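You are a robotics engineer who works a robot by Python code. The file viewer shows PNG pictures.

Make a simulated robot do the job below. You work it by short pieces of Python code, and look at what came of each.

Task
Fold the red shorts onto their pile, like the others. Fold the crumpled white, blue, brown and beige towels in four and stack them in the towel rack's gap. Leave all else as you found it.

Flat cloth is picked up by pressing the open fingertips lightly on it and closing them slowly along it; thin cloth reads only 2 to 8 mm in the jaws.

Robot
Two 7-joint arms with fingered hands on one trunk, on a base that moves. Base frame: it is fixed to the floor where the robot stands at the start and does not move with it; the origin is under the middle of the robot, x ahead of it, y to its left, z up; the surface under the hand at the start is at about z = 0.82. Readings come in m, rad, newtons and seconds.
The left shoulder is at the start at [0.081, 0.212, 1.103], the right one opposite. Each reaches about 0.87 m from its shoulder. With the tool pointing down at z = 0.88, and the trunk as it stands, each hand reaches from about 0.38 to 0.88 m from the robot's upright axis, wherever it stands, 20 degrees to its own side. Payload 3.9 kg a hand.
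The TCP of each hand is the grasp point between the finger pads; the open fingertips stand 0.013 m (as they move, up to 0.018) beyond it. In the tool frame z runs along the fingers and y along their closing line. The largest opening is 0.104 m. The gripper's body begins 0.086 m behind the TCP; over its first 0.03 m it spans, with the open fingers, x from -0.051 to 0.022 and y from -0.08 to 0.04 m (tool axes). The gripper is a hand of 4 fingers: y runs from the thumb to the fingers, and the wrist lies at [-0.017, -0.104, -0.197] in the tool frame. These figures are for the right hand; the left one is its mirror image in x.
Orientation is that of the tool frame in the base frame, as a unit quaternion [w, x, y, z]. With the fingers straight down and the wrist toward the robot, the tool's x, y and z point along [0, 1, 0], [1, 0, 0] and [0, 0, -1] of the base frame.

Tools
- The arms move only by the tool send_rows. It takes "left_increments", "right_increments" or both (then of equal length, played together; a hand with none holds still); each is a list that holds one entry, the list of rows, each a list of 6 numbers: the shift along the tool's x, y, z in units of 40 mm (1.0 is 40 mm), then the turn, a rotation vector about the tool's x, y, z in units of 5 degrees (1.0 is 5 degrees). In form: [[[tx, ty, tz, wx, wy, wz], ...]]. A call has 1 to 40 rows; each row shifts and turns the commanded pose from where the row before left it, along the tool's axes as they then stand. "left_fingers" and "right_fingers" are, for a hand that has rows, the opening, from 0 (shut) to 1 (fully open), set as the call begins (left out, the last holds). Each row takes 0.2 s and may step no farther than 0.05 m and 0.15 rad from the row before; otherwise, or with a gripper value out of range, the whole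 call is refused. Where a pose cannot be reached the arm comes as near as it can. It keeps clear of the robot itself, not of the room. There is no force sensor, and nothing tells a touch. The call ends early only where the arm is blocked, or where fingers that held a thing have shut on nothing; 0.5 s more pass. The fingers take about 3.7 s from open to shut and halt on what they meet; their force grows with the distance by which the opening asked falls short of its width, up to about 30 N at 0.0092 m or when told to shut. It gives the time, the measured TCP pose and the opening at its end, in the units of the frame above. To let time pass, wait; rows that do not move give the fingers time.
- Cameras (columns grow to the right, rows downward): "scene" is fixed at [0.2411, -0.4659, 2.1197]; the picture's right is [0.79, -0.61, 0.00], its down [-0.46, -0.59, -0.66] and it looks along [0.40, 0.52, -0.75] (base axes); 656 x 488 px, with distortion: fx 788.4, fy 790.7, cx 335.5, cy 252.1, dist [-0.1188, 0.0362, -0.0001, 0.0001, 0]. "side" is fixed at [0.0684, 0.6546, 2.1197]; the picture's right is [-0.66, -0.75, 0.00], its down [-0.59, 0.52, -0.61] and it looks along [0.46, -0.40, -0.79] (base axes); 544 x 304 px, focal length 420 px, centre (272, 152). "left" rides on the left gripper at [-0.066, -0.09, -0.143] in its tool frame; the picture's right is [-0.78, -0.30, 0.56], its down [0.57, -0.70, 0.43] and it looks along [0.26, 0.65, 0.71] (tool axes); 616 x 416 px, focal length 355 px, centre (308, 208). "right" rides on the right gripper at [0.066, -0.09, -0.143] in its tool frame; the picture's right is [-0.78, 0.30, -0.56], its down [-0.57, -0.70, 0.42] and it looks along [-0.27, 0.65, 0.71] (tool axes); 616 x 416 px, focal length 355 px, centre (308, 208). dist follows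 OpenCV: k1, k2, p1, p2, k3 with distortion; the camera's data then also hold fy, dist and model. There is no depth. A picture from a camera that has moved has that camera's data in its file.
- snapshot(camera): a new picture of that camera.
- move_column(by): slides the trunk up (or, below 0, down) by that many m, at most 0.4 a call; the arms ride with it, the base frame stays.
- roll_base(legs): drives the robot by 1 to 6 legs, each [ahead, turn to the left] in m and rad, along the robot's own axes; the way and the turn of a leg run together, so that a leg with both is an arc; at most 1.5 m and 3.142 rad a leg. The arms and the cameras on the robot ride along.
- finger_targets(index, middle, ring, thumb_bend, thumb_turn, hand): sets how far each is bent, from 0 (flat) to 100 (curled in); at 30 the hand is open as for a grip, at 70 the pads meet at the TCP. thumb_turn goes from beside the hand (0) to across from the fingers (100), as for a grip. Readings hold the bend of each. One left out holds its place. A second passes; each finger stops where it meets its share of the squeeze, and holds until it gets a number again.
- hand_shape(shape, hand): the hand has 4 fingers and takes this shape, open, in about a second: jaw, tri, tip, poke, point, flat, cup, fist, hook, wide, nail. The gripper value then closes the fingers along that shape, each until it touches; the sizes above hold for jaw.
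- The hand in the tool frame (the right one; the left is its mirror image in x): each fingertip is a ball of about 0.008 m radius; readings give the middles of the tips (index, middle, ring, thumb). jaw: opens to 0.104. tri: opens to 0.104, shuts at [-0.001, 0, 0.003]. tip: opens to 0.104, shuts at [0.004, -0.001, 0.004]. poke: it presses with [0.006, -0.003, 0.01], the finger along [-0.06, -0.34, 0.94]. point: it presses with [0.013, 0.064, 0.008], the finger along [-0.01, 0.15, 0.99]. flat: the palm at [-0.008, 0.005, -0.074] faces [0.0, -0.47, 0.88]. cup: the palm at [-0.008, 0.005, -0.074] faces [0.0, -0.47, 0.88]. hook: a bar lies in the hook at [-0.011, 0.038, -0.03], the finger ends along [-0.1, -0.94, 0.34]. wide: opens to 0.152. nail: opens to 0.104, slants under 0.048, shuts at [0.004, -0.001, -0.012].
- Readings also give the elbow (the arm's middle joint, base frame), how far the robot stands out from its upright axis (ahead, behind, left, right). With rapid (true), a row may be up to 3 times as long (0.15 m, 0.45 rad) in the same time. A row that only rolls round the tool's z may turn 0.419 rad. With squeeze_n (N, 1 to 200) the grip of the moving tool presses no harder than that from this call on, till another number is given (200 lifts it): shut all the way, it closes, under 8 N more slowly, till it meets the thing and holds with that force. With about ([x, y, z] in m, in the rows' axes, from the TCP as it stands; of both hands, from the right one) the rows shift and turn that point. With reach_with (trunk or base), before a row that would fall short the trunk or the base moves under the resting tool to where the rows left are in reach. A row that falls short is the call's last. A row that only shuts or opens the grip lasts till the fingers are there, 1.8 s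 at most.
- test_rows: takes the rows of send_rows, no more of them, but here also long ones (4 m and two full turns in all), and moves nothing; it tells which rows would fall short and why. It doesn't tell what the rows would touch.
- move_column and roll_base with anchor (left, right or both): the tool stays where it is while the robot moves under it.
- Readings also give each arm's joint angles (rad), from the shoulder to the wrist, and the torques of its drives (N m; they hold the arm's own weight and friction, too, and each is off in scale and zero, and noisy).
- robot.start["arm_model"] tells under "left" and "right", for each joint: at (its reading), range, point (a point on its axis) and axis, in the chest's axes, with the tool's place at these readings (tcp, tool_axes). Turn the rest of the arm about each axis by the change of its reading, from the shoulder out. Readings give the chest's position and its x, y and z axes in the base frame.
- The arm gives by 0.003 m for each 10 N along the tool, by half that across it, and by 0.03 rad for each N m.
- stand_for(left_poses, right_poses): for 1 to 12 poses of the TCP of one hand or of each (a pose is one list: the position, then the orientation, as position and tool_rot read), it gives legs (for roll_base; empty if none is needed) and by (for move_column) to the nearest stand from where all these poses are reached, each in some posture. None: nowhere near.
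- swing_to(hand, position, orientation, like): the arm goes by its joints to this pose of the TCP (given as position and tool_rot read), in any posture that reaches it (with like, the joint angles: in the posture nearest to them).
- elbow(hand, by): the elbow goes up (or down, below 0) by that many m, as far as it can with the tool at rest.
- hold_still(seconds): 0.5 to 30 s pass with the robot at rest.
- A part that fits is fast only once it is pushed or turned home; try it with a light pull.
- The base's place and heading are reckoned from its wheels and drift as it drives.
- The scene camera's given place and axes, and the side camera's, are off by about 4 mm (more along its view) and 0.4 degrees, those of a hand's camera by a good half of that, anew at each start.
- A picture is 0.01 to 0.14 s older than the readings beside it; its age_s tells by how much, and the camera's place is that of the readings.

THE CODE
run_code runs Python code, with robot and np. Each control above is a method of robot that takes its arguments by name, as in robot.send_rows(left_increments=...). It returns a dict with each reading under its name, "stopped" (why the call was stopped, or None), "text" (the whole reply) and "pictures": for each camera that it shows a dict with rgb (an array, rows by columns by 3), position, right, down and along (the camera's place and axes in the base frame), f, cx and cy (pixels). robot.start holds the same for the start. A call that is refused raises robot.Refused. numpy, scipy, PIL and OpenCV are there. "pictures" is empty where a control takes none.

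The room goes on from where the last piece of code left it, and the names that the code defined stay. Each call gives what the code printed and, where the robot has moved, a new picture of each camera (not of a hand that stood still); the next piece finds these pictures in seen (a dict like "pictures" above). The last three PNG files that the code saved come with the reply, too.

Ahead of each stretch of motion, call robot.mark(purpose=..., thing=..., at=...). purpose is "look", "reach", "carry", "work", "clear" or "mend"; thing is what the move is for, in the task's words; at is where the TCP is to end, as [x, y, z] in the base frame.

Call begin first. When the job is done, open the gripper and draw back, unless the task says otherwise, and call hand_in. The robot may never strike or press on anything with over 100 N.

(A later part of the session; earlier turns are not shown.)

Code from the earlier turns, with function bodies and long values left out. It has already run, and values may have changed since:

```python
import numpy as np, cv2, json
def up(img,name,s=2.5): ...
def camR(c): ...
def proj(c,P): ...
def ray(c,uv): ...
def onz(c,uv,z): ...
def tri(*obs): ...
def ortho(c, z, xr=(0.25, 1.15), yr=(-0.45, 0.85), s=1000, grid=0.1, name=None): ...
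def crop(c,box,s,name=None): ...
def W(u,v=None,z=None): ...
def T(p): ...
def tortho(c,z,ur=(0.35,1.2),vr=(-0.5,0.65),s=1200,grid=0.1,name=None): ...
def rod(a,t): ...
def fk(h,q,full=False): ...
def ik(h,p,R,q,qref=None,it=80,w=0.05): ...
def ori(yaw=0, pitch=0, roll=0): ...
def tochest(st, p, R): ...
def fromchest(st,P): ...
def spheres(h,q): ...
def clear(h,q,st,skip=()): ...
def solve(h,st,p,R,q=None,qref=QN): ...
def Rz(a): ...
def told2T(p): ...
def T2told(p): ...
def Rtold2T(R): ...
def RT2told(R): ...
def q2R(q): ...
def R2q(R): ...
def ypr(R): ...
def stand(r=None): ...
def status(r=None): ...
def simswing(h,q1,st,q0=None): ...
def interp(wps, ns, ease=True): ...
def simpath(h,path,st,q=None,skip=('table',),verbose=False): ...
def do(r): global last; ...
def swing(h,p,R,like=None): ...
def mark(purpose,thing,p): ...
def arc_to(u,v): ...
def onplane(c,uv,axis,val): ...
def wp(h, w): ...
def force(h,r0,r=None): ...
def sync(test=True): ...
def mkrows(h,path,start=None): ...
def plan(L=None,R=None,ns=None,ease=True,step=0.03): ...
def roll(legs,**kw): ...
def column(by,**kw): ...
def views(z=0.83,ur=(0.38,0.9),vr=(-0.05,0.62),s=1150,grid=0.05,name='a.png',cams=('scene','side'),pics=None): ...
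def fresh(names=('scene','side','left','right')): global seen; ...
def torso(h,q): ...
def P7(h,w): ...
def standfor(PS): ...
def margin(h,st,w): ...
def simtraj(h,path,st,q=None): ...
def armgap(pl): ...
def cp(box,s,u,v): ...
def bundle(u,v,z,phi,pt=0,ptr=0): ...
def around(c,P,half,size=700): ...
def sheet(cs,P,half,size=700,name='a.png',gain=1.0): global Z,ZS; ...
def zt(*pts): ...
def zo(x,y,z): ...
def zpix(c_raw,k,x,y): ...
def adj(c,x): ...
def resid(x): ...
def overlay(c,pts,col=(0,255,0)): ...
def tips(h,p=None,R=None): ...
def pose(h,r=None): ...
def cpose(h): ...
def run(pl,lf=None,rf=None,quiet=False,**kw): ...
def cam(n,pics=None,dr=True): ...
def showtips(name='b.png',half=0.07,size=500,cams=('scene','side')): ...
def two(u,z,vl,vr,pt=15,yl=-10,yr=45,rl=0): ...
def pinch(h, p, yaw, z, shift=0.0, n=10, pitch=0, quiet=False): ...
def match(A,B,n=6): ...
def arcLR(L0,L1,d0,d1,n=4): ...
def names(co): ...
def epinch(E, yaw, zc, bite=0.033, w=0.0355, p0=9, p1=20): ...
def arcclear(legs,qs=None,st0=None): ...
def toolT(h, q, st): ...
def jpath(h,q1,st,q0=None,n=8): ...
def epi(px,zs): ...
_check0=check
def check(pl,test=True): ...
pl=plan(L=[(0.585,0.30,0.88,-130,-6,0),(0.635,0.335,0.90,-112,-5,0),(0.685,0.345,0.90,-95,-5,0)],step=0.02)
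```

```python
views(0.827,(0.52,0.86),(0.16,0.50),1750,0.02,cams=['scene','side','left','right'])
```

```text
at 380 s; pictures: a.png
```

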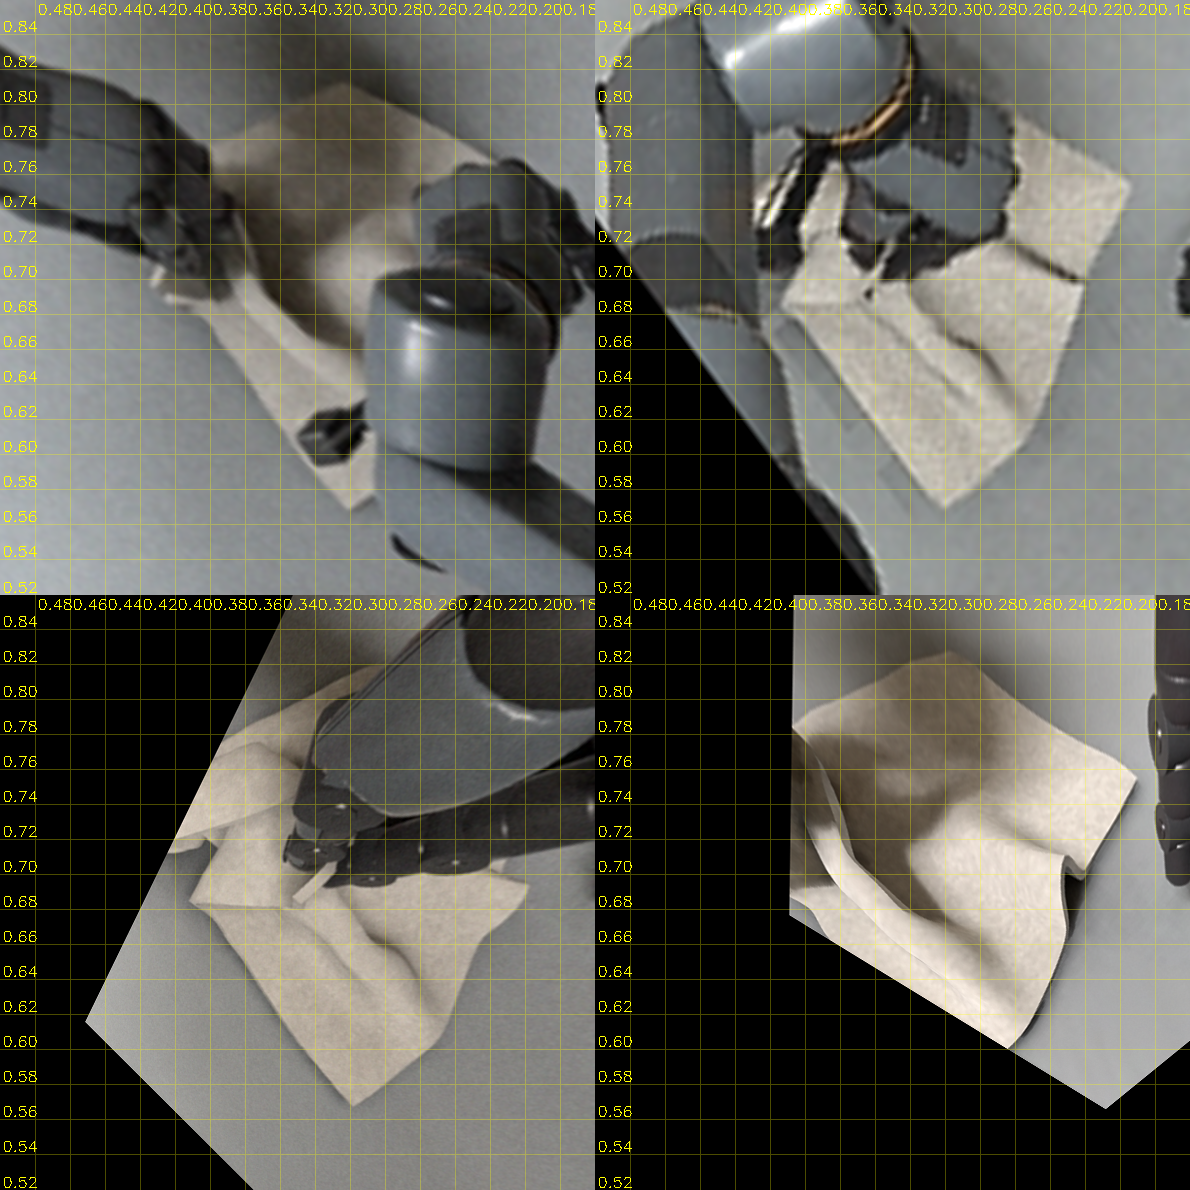

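```python
pl=plan(L=[(0.685,0.41,0.91,-80,0,0),(0.675,0.465,0.91,-62,3,0)],R=[(0.62,0.21,0.90,18,7,0),(0.565,0.295,0.885,15,9,0)])
if check(pl):
    mark('mend','white towel',(0.58,0.32,0.835))
    run(pl,rf=0.4)
    fresh(['right','scene','side','left'])
    views(0.826,(0.52,0.86),(0.18,0.52),1750,0.02,cams=['scene','side','left','right'])
```

```text
left 7 rows; max step 0.026 0.104 [ 1.23  1.   -1.98  1.11 -0.09  0.63  1.35] err 0.0002 clr 0.17 ('low', 18, 0)
right 7 rows; max step 0.031 0.020 [ 0.41  0.3  -1.15  1.65 -0.24 -1.15  1.2 ] err 0.0 clr 0.194 ('low', 18, 0)
arm gap 0.092 0 [20, 20]
every row is in reach
t 382.3 stopped None
  left [0.675 0.466 0.909] err [-0.2  0.7 -0.7] ypr [-61.6   2.8   0.2] w 0.0 bend [71, 69, 74, 70] q [ 1.2  1.  -2.   1.1 -0.   0.6  1.3] clr 0.25 low
  right [0.565 0.295 0.885] err [-0.1  0.4  0.4] ypr [14.9  8.8  0.3] w 0.041 bend [54, 54, 54, 54] q [ 0.4  0.3 -1.2  1.7 -0.2 -1.2  1.2] clr 0.263 low
at 382 s; pictures: scene, right, left, side, a.png
```

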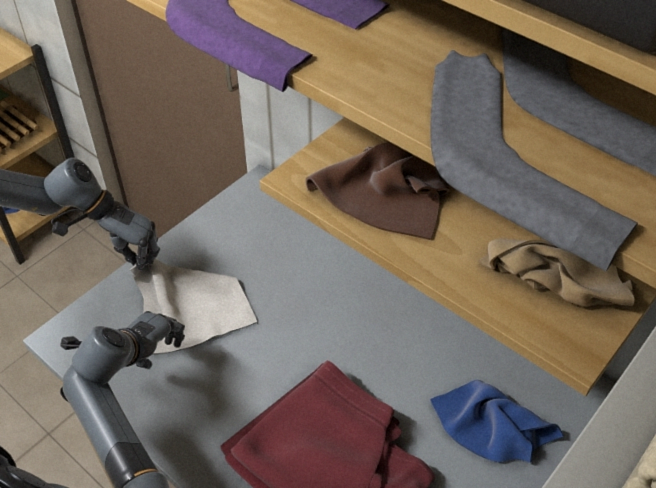

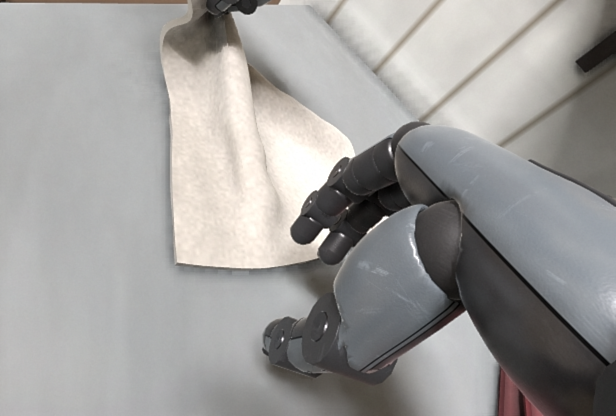

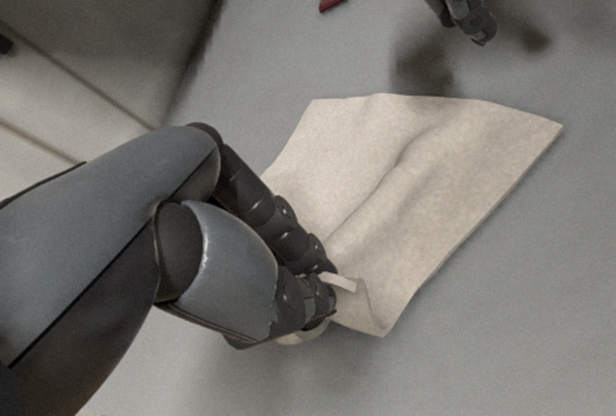

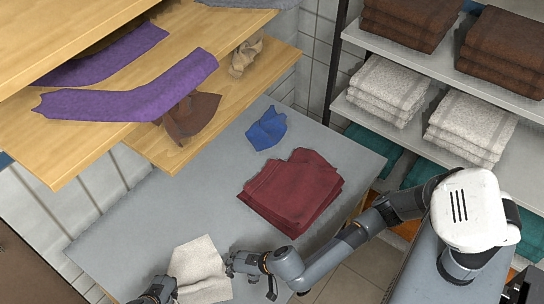

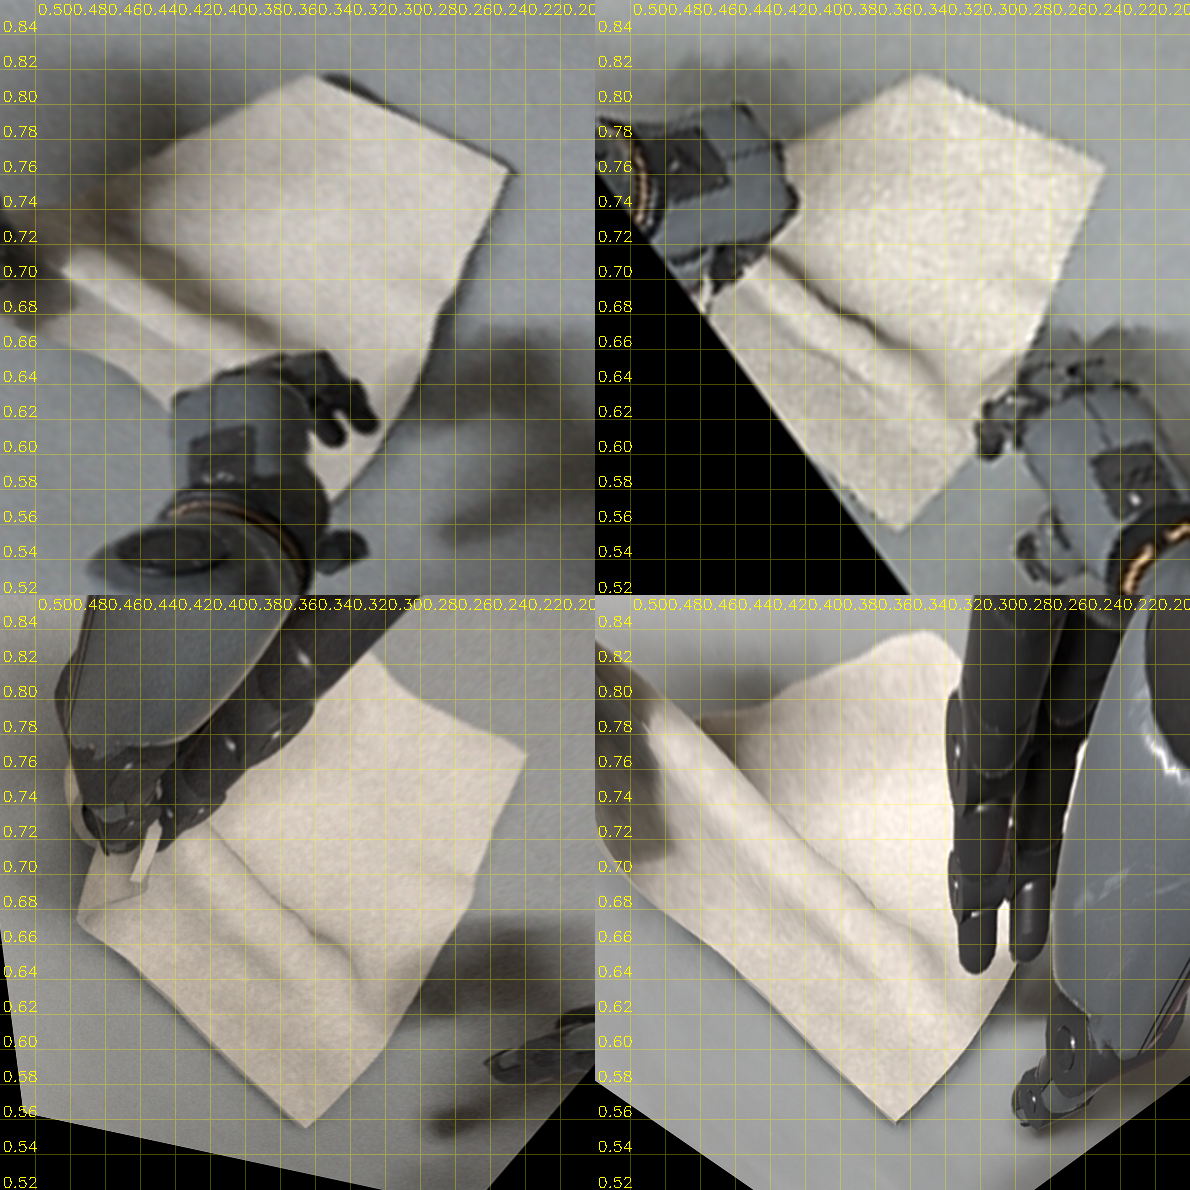

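```python
w0,ws,ns=epinch((0.558,0.347),8,0.832,bite=0.042,w=0.041,p0=7,p1=16)
pl=plan(R=[(w0[0]-0.002,w0[1]-0.003,0.86,10,7,0),w0],ns=[3,3])
if check(pl):
    run(pl)
    pl=plan(R=ws,ns=ns,ease=False)
    if check(pl):
        run(pl,rf=0)
        fresh(['right','left'])
        sheet([cam('right'),cam('left')],np.array([0.59,0.35,0.835]),0.06,size=600)
        print(tips('right').round(4))
```

```text
right 6 rows; max step 0.024 0.038 [ 0.49  0.05 -1.2   1.26 -0.29 -1.13  1.39] err 0.0001 clr 0.268 ('low', 19, 0)
arm gap 0.097 2 [20, 20]
every row is in reach
t 384.0 stopped None
  right [0.571 0.349 0.836] err [-0.5  0.5  3.6] ypr [8.  7.1 0.1] w 0.041 bend [54, 54, 54, 54] q [ 0.5  0.  -1.2  1.3 -0.3 -1.1  1.4] clr 0.299 low
right 10 rows; max step 0.004 0.045 [ 0.5   0.05 -1.24  1.16 -0.49 -1.04  1.54] err 0.0002 clr 0.294 ('low', 19, 7)
arm gap 0.096 7 [20, 20]
every row is in reach
t 386.5 stopped None
  right [0.591 0.353 0.834] err [0.1 1.  2. ] ypr [ 8.2 15.9  0.3] w 0.0 bend [71, 72, 72, 72] q [ 0.5  0.1 -1.2  1.2 -0.5 -1.   1.5] clr 0.293 low
[[0.592 0.36  0.832]
 [0.594 0.343 0.832]
 [0.596 0.325 0.833]
 [0.588 0.35  0.832]]
at 386 s; pictures: scene, right, side, a.png
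```

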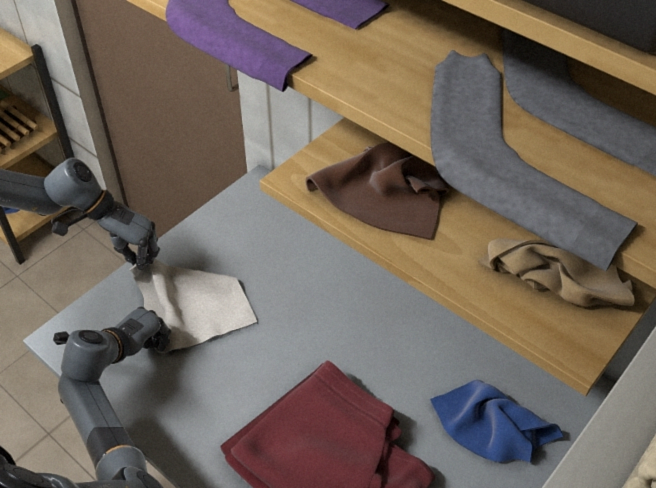

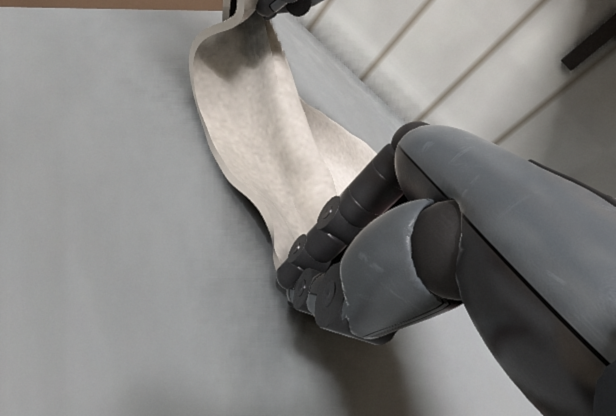

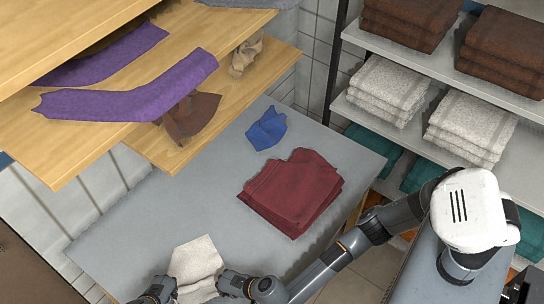

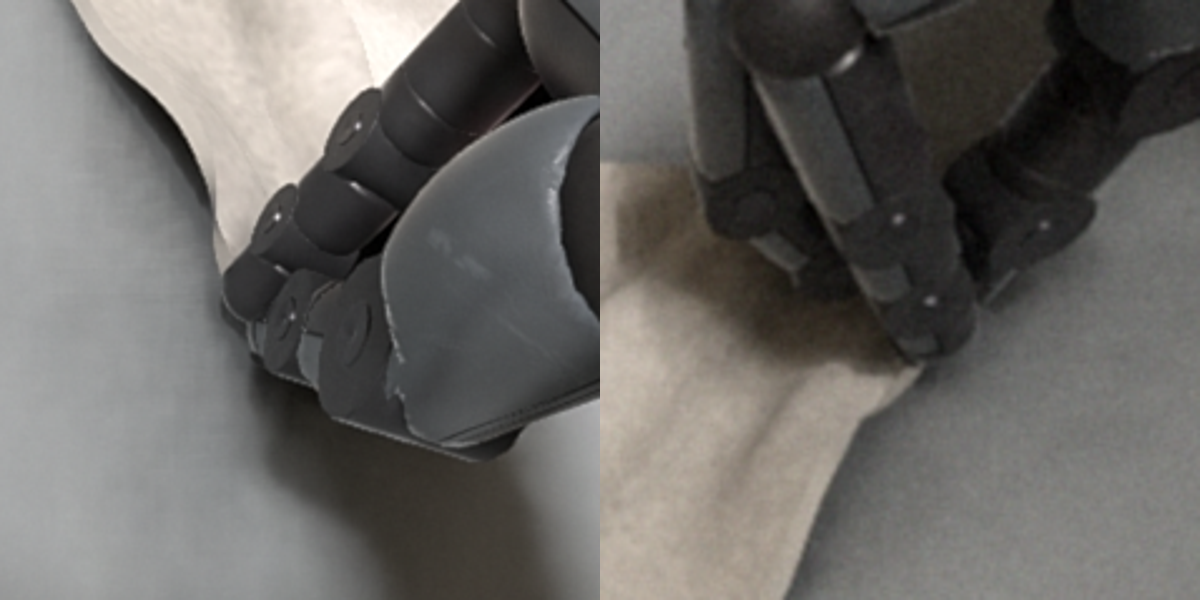

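```python
run(plan(R=[(0.592,0.348,0.865,10,16,0)],ns=[3]))
fresh(['right','left'])
sheet([cam('right'),cam('left')],np.array([0.59,0.35,0.85]),0.06,size=600)
```

```text
t 387.5 stopped None
  right [0.592 0.348 0.865] err [0.2 0.4 0. ] ypr [10.1 15.9  0.2] w 0.0 bend [71, 71, 71, 72] q [ 0.5  0.1 -1.2  1.3 -0.4 -1.1  1.4] clr 0.27 low
at 388 s; pictures: scene, right, side, a.png
```

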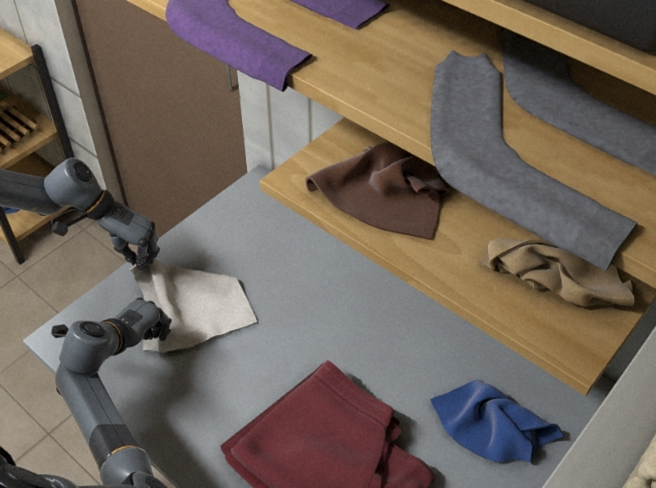

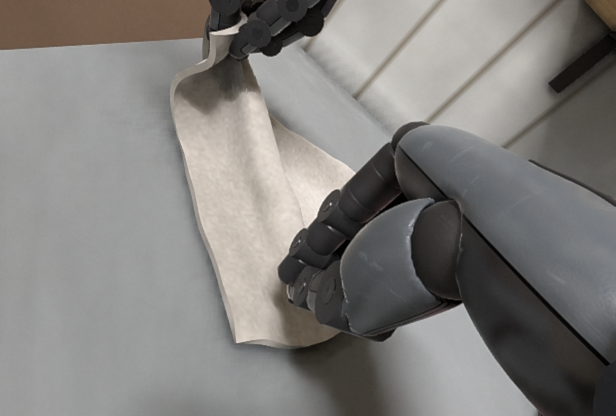

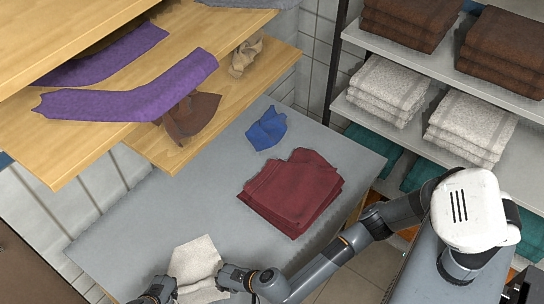

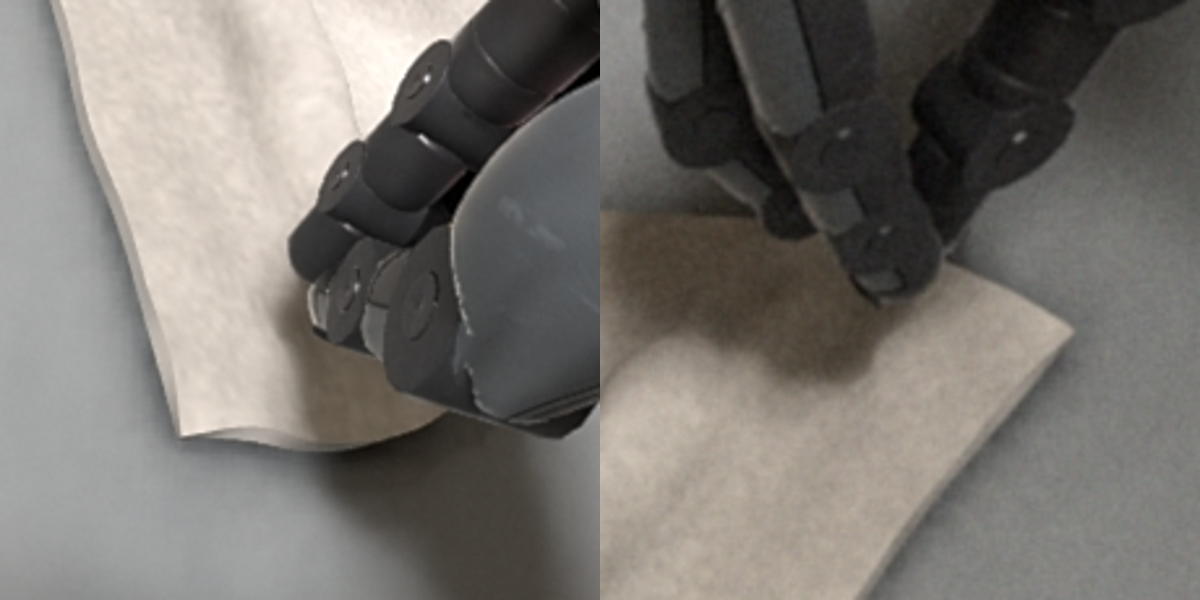

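```python
A_=zt((181,437),(1075,330)); print(A_)
E=A_[0][:2]
w0,ws,ns=epinch(E,8,0.8312,bite=0.056,w=0.0355,p0=2,p1=5)
print(w0)
pl=plan(R=[(w0[0],w0[1],0.858,8,4,0),w0],ns=[5,3])
if check(pl):
    run(pl,rf=0.33)
    fresh(['right']); im1=crop(cam('right'),(170,180,400,400),2.5)
    pl=plan(R=ws,ns=ns,ease=False)
    if check(pl):
        run(pl,rf=0)
        fresh(['right','left'])
        im1.save('b.png')
        sheet([cam('right'),cam('left')],np.array([0.60,0.35,0.835]),0.06,size=600)
        print(tips('right').round(4))
```

```text
(array([0.563, 0.353, 0.831]), array([0.001, 0.001]))
(0.5936277356099259, 0.35736228527725244, 0.8312, 8, 2, 0)
right 8 rows; max step 0.012 0.054 [ 0.57 -0.01 -1.14  1.14 -0.15 -1.11  1.29] err 0.0002 clr 0.268 ('low', 19, 1)
arm gap 0.072 4 [20, 20]
every row is in reach
t 390.0 stopped None
  right [0.594 0.357 0.834] err [0.7 0.1 2.6] ypr [7.9 2.3 0.1] w 0.0316 bend [57, 57, 57, 58] q [ 0.6 -0.  -1.1  1.1 -0.2 -1.1  1.3] clr 0.281 low
right 9 rows; max step 0.004 0.015 [ 0.59 -0.03 -1.14  1.07 -0.2  -1.05  1.33] err 0.0001 clr 0.275 ('low', 18, 6)
arm gap 0.075 6 [20, 20]
every row is in reach
t 392.3 stopped None
  right [0.61  0.361 0.835] err [-0.1  1.3  3.7] ypr [8.  5.1 0.3] w 0.0 bend [69, 71, 72, 70] q [ 0.6 -0.  -1.1  1.1 -0.2 -1.1  1.3] clr 0.273 low
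[[0.612 0.369 0.831]
 [0.617 0.351 0.831]
 [0.615 0.332 0.835]
 [0.598 0.358 0.829]]
at 392 s; pictures: scene, right, side, b.png, a.png
```

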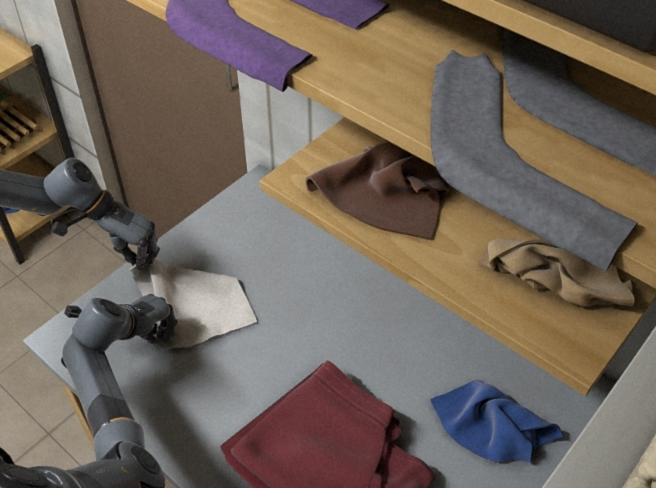

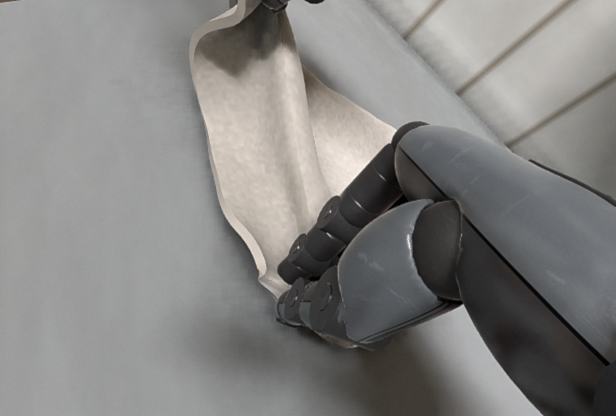

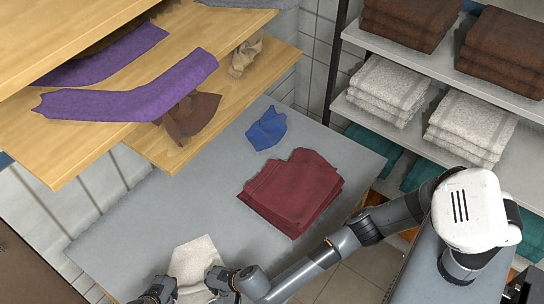

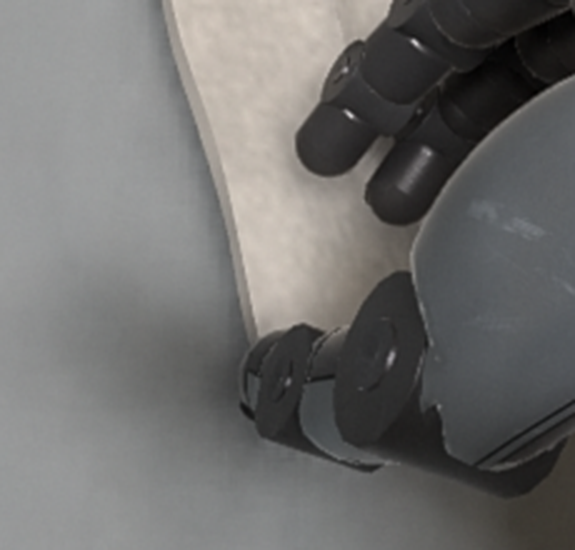

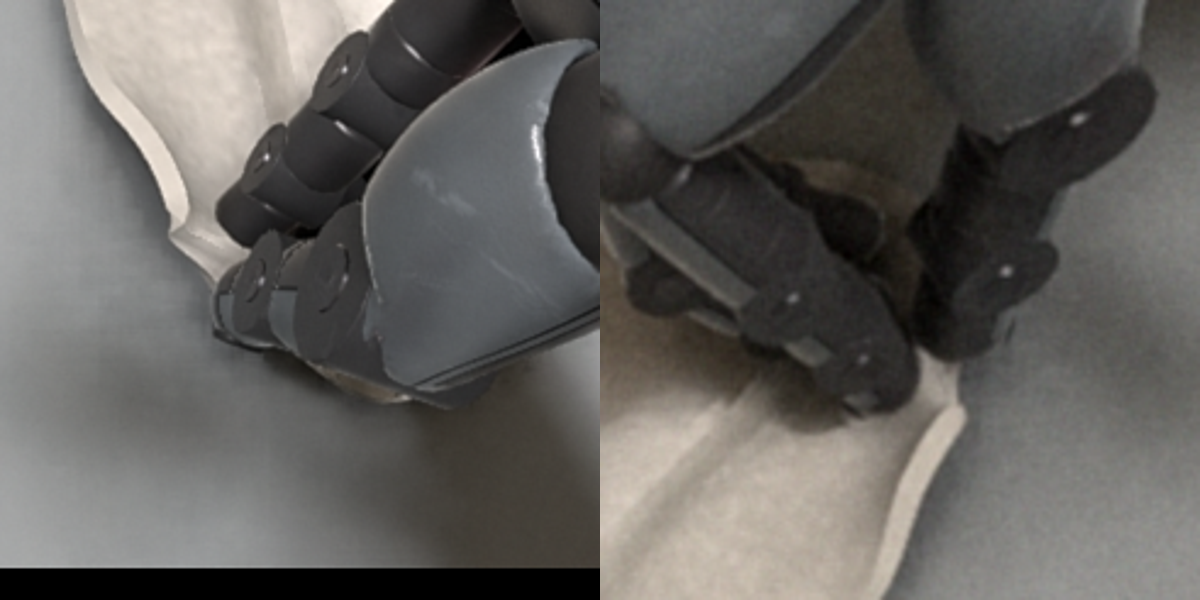

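```python
run(plan(R=[(0.61,0.352,0.868,10,6,0)],ns=[3]))
fresh(['right','left'])
sheet([cam('right'),cam('left')],np.array([0.61,0.35,0.855]),0.06,size=600)
```

```text
t 393.4 stopped None
  right [0.61  0.352 0.868] err [ 0.4  0.1 -0.3] ypr [9.7 5.9 0.3] w 0.0 bend [69, 71, 72, 70] q [ 0.6  0.  -1.1  1.3 -0.2 -1.1  1.3] clr 0.25 low
at 394 s; pictures: scene, right, side, a.png
```

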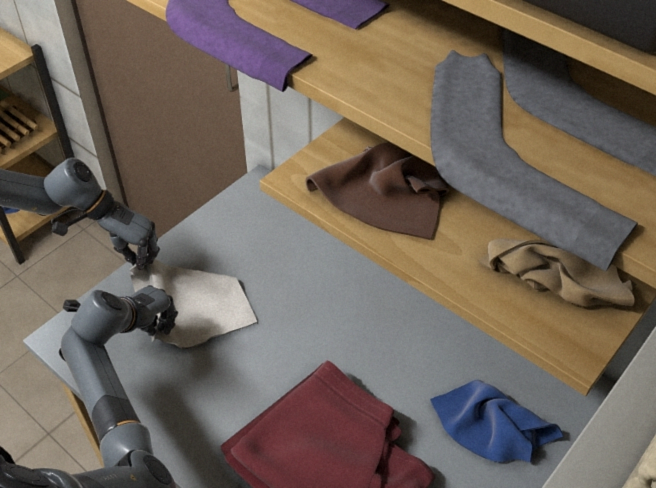

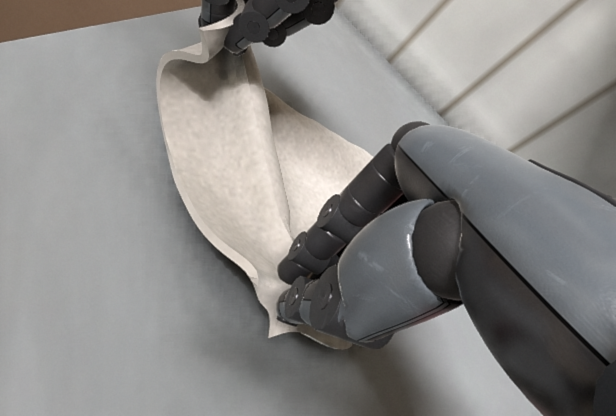

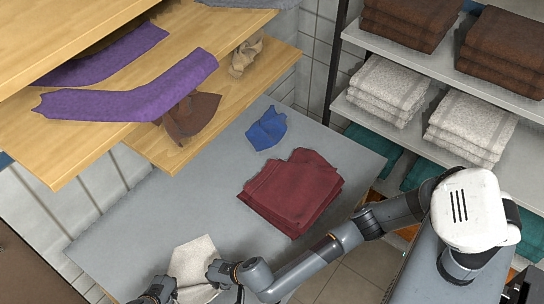

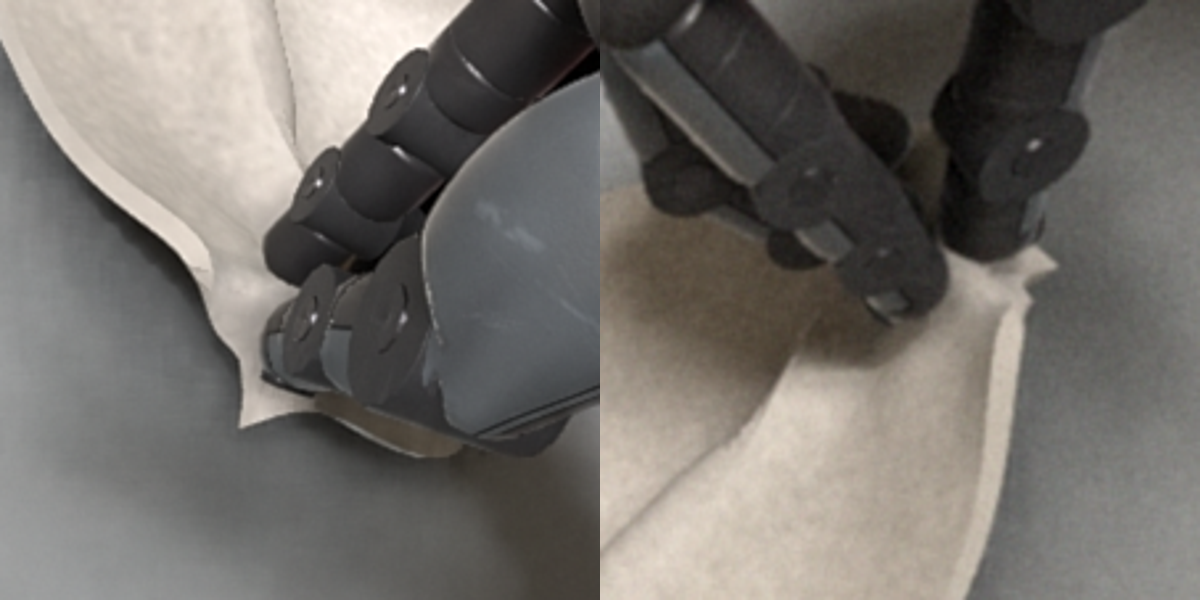

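```python
Ls=[(0.68,0.455,0.96,-50,6,0),(0.695,0.425,1.05,-30,10,0),(0.70,0.405,1.11,-20,12,0)]
Rs=[(0.625,0.31,0.925,15,8,0),(0.67,0.245,1.035,20,10,0),(0.70,0.21,1.11,22,12,0)]
pl=plan(L=Ls,R=Rs,step=0.025)
if check(pl):
    mark('mend','white towel',(0.70,0.21,1.11))
    run(pl)
    fresh(['right','scene','side','left'])
    cs=[cam(n) for n in ['scene','side','left','right']]
    sheet(cs,np.array([0.70,0.31,1.0]),0.17,size=650)
```

```text
left 13 rows; max step 0.019 0.081 [ 2.01  1.2  -2.46  1.85  0.11 -0.14  2.02] err 0.0 clr 0.153 ('low', 20, 12)
right 13 rows; max step 0.027 0.037 [ 0.72  0.51 -0.71  1.86  0.37 -1.29  0.72] err 0.0 clr 0.075 ('low', 19, 12)
arm gap 0.06 0 [20, 20]
every row is in reach
t 396.8 stopped None
  left [0.7   0.405 1.109] err [-0.1 -0.  -1.5] ypr [-19.8  11.9   0.2] w 0.0 bend [71, 69, 74, 70] q [ 2.   1.2 -2.5  1.8  0.1 -0.1  2. ] clr 0.154 low
  right [0.701 0.209 1.111] err [ 0.6 -1.3  0.6] ypr [21.9 11.9 -0.1] w 0.0 bend [71, 71, 71, 70] q [ 0.7  0.5 -0.7  1.9  0.4 -1.3  0.7] clr 0.075 low
at 397 s; pictures: scene, right, left, side, a.png
```

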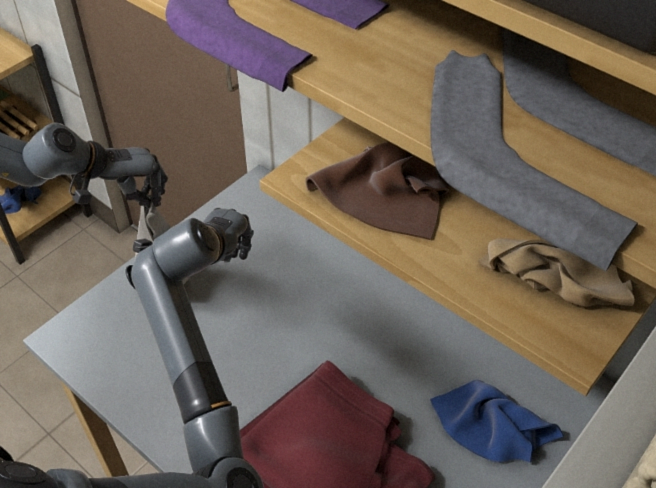

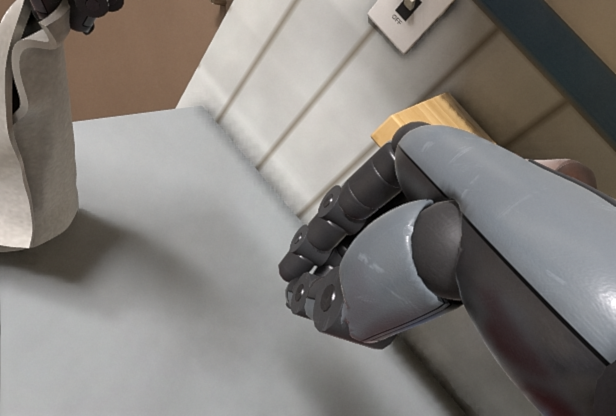

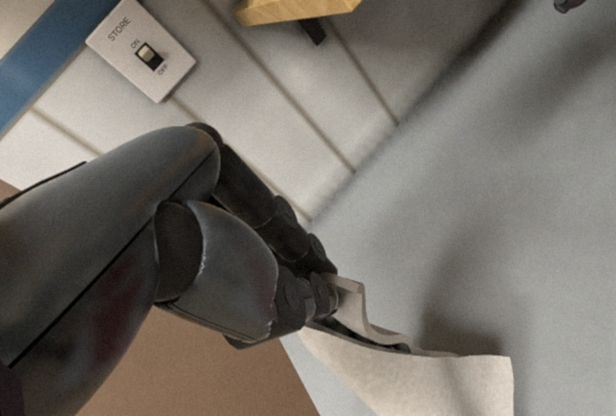

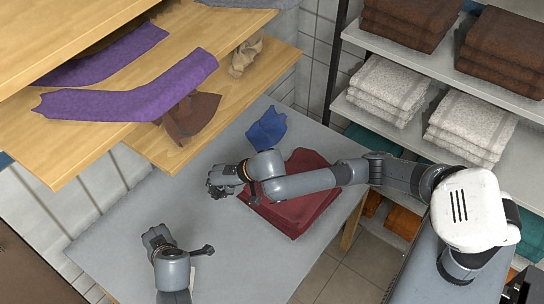

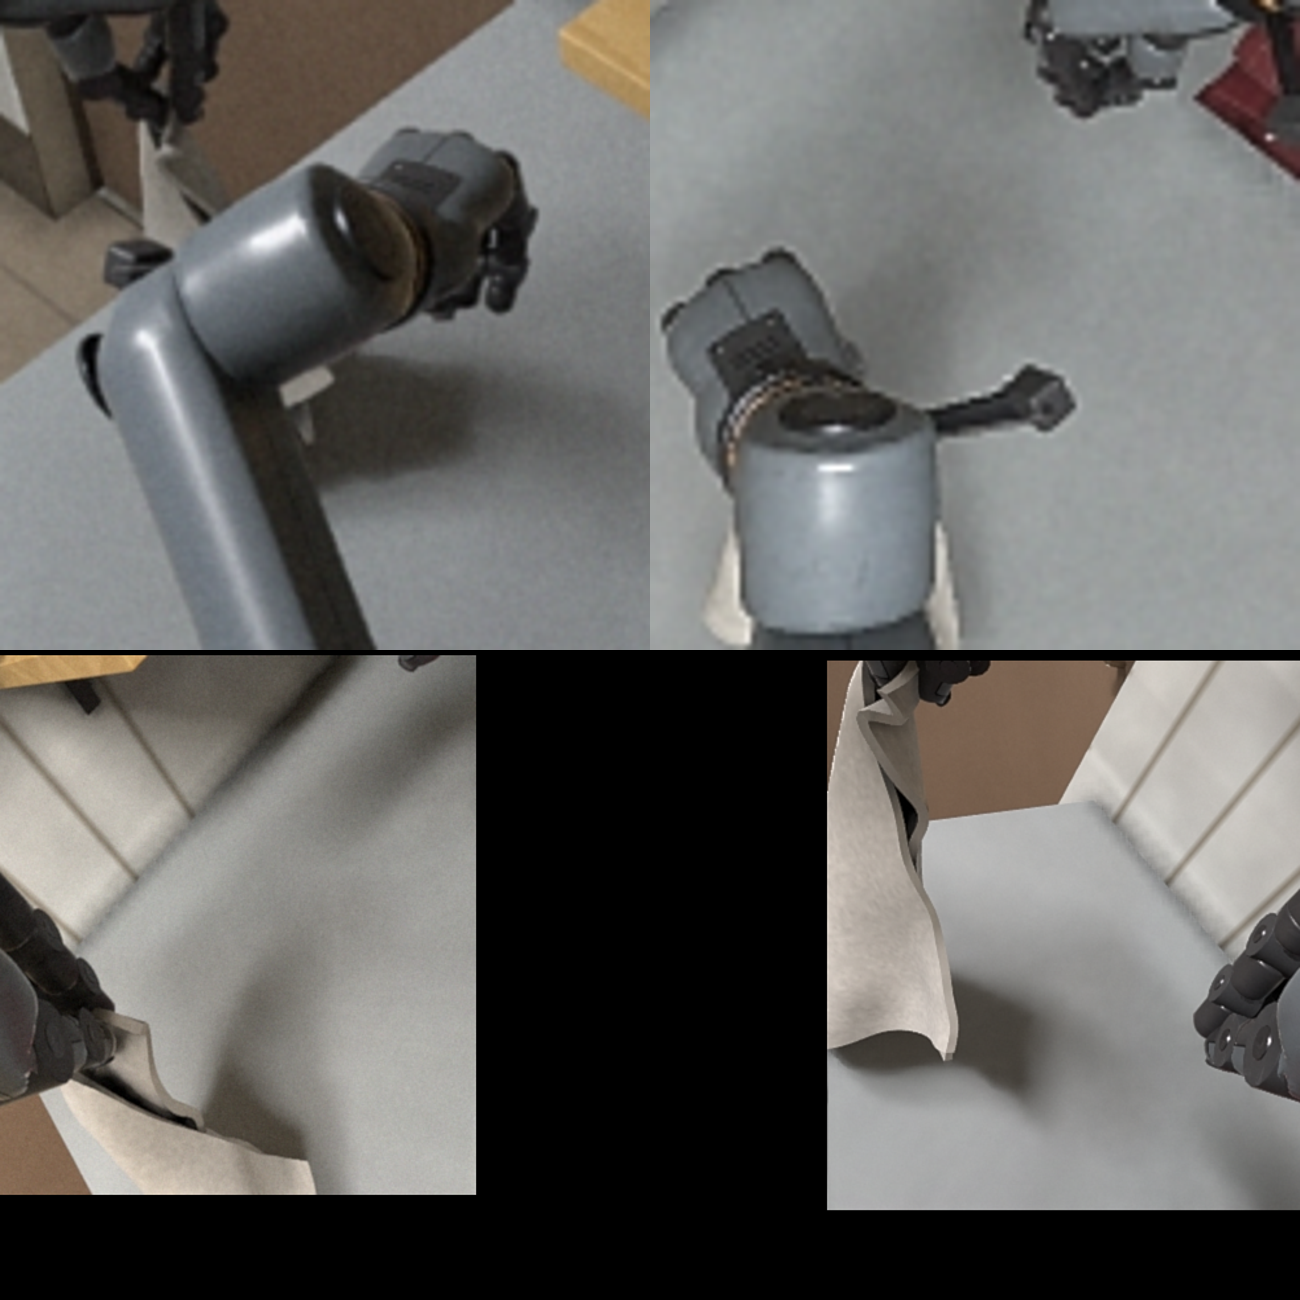

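```python
pl=plan(L=[(0.68,0.395,1.16,-22,8,-20),(0.655,0.385,1.19,-25,5,-42)],R=[(0.66,0.18,1.05,15,10,22),(0.62,0.17,1.0,8,8,48)],step=0.025)
if check(pl):
    mark('mend','white towel',(0.62,0.17,1.0))
    run(pl,rf=0.36)
    do(robot.hold_still(seconds=1.0))
    fresh(['right','scene','side','left'])
    cs=[cam(n) for n in ['scene','side','left','right']]
    sheet(cs,np.array([0.645,0.37,1.0]),0.16,size=700)
```

```text
left 10 rows; max step 0.013 0.097 [ 1.99  1.28 -2.45  1.64  0.4   0.71  2.12] err 0.0 clr 0.118 ('sock', 15, 7)
right 10 rows; max step 0.018 0.110 [ 0.1   0.56 -0.45  2.    0.8  -0.7   0.7 ] err 0.0 clr 0.076 ('low', 19, 0)
arm gap 0.116 0 [21, 21]
every row is in reach
t 403.0 stopped None
  left [0.655 0.384 1.189] err [-0.1 -0.8 -0.7] ypr [-24.7   5.  -41.7] w 0.0 bend [71, 69, 74, 70] q [ 1.8  1.3 -2.2  1.6  0.1  0.7  2.3] clr 0.116 sock
  right [0.621 0.169 1.   ] err [ 1.1 -1.  -0.1] ypr [ 7.8  8.  48.1] w 0.0363 bend [55, 55, 56, 56] q [ 0.1  0.6 -0.5  2.   0.8 -0.7  0.7] clr 0.162 low
at 405 s; pictures: scene, right, left, side, a.png
```

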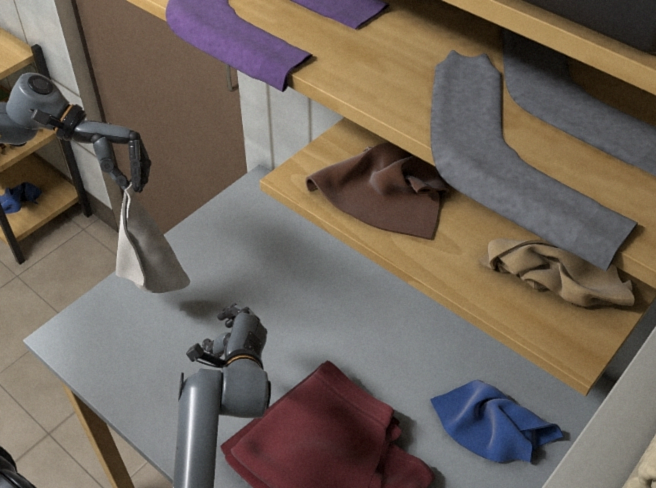

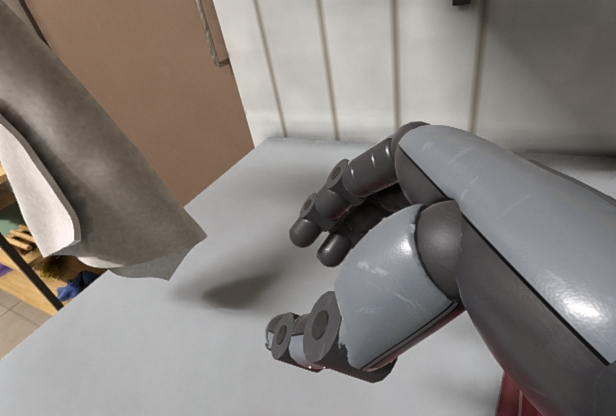

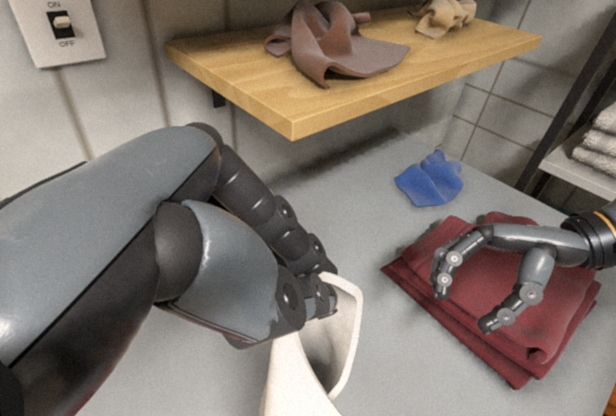

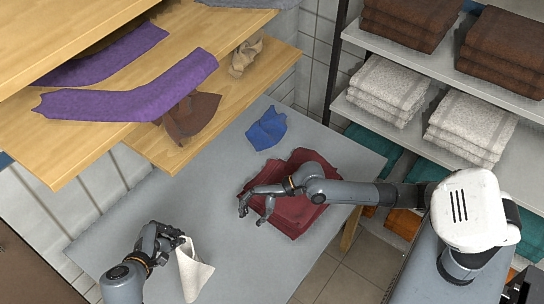

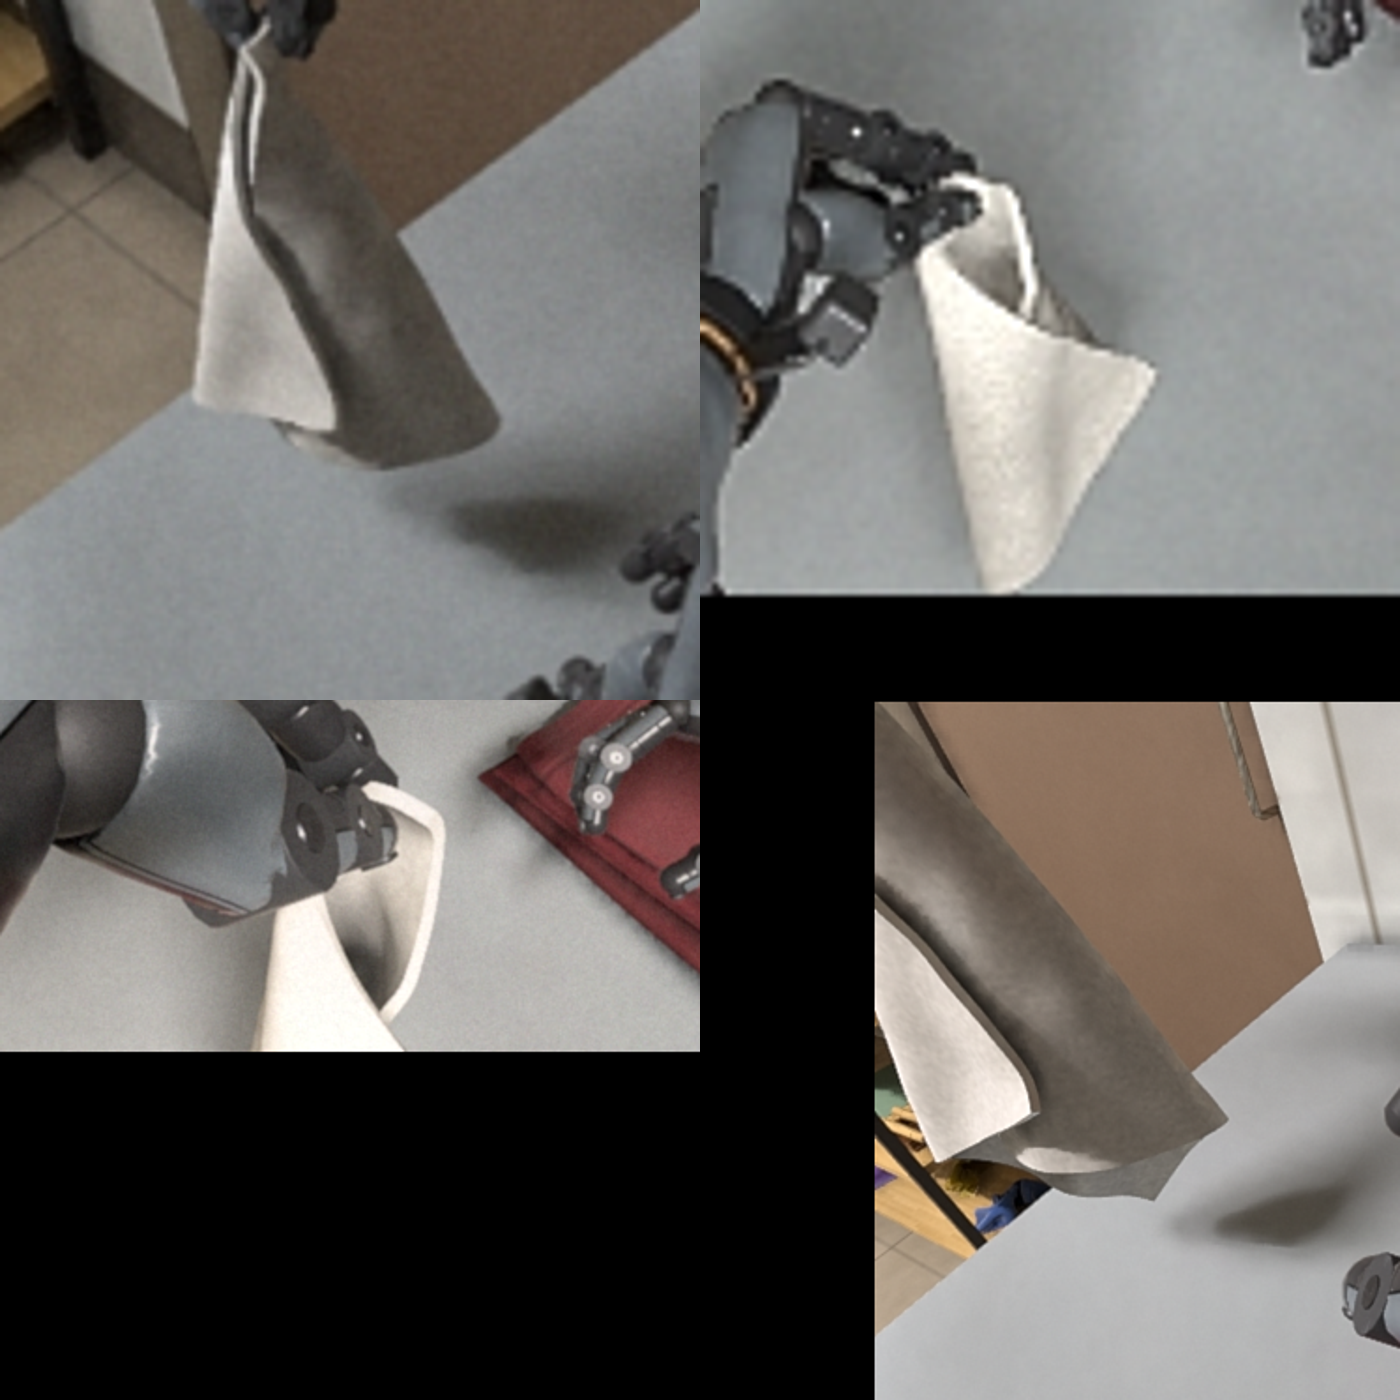

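```python
print('D',zt((333,427),(1156,370),(1035,1112)))
print('lower edge');match([(333,427),(270,418),(197,402)],[(1156,370),(1090,470),(1040,570),(985,592)],3)
print('upper edge');match([(333,427),(328,380),(290,290),(250,220)],[(1156,370),(1100,345),(1030,322),(960,285),(922,255)],2)
```

```text
D (array([0.612, 0.347, 0.994]), array([0.003, 0.004, 0.004]))
lower edge
[333. 427.] [1156.  370.] (array([0.609, 0.347, 0.998]), array([0.002, 0.002]))
[302. 422.] [1134.  403.] (array([0.606, 0.364, 0.994]), array([0., 0.]))
[270. 418.] [1084.  482.] (array([0.609, 0.399, 0.965]), array([0., 0.]))
[270. 418.] [1084.  482.] (array([0.609, 0.399, 0.965]), array([0., 0.]))
[234. 410.] [1055.  541.] (array([0.606, 0.425, 0.954]), array([0., 0.]))
[197. 402.] [1040.  570.] (array([0.598, 0.439, 0.958]), array([0.002, 0.002]))
upper edge
[333. 427.] [1147.  366.] (array([0.612, 0.348, 0.997]), array([0., 0.]))
[328. 380.] [1116.  352.] (array([0.62 , 0.356, 1.016]), array([0., 0.]))
[328. 380.] [1116.  352.] (array([0.62 , 0.356, 1.016]), array([0., 0.]))
[290. 290.] [1071.  335.] (array([0.623, 0.373, 1.062]), array([0., 0.]))
[290. 290.] [1071.  335.] (array([0.623, 0.373, 1.062]), array([0., 0.]))
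[250. 220.] [1042.  326.] (array([0.621, 0.387, 1.1  ]), array([0., 0.]))
at 405 s; pictures: none, as the robot has not moved
```

```python
pl=plan(R=[(0.612,0.25,1.0,3,3,80),(0.607,0.322,1.0,0,0,92)],step=0.025)
if check(pl):
    mark('mend','white towel',(0.607,0.377,1.006))
    run(pl,rf=0.27)
    fresh(['right','scene','side','left'])
    cs=[cam(n) for n in ['scene','side','left','right']]
    sheet([cs[0],cs[1],cs[3]],np.array([0.612,0.35,1.0]),0.07,size=500)
    print(tips('right'))
```

```text
right 9 rows; max step 0.029 0.110 [ 0.11  0.2  -0.52  1.67  1.61 -0.31  0.23] err 0.0002 clr 0.165 ('low', 20, 0)
arm gap 0.258 8 [22, 20]
every row is in reach
t 410.9 stopped None
  right [0.607 0.322 1.001] err [0.3 0.3 0.7] ypr [ 0.1  0.1 92.2] w 0.0265 bend [59, 59, 59, 59] q [ 0.1  0.2 -0.5  1.7  1.6 -0.3  0.2] clr 0.199 low
[[0.629 0.327 1.01 ]
 [0.63  0.327 0.99 ]
 [0.63  0.323 0.969]
 [0.584 0.325 1.001]]
at 411 s; pictures: scene, right, side, a.png
```

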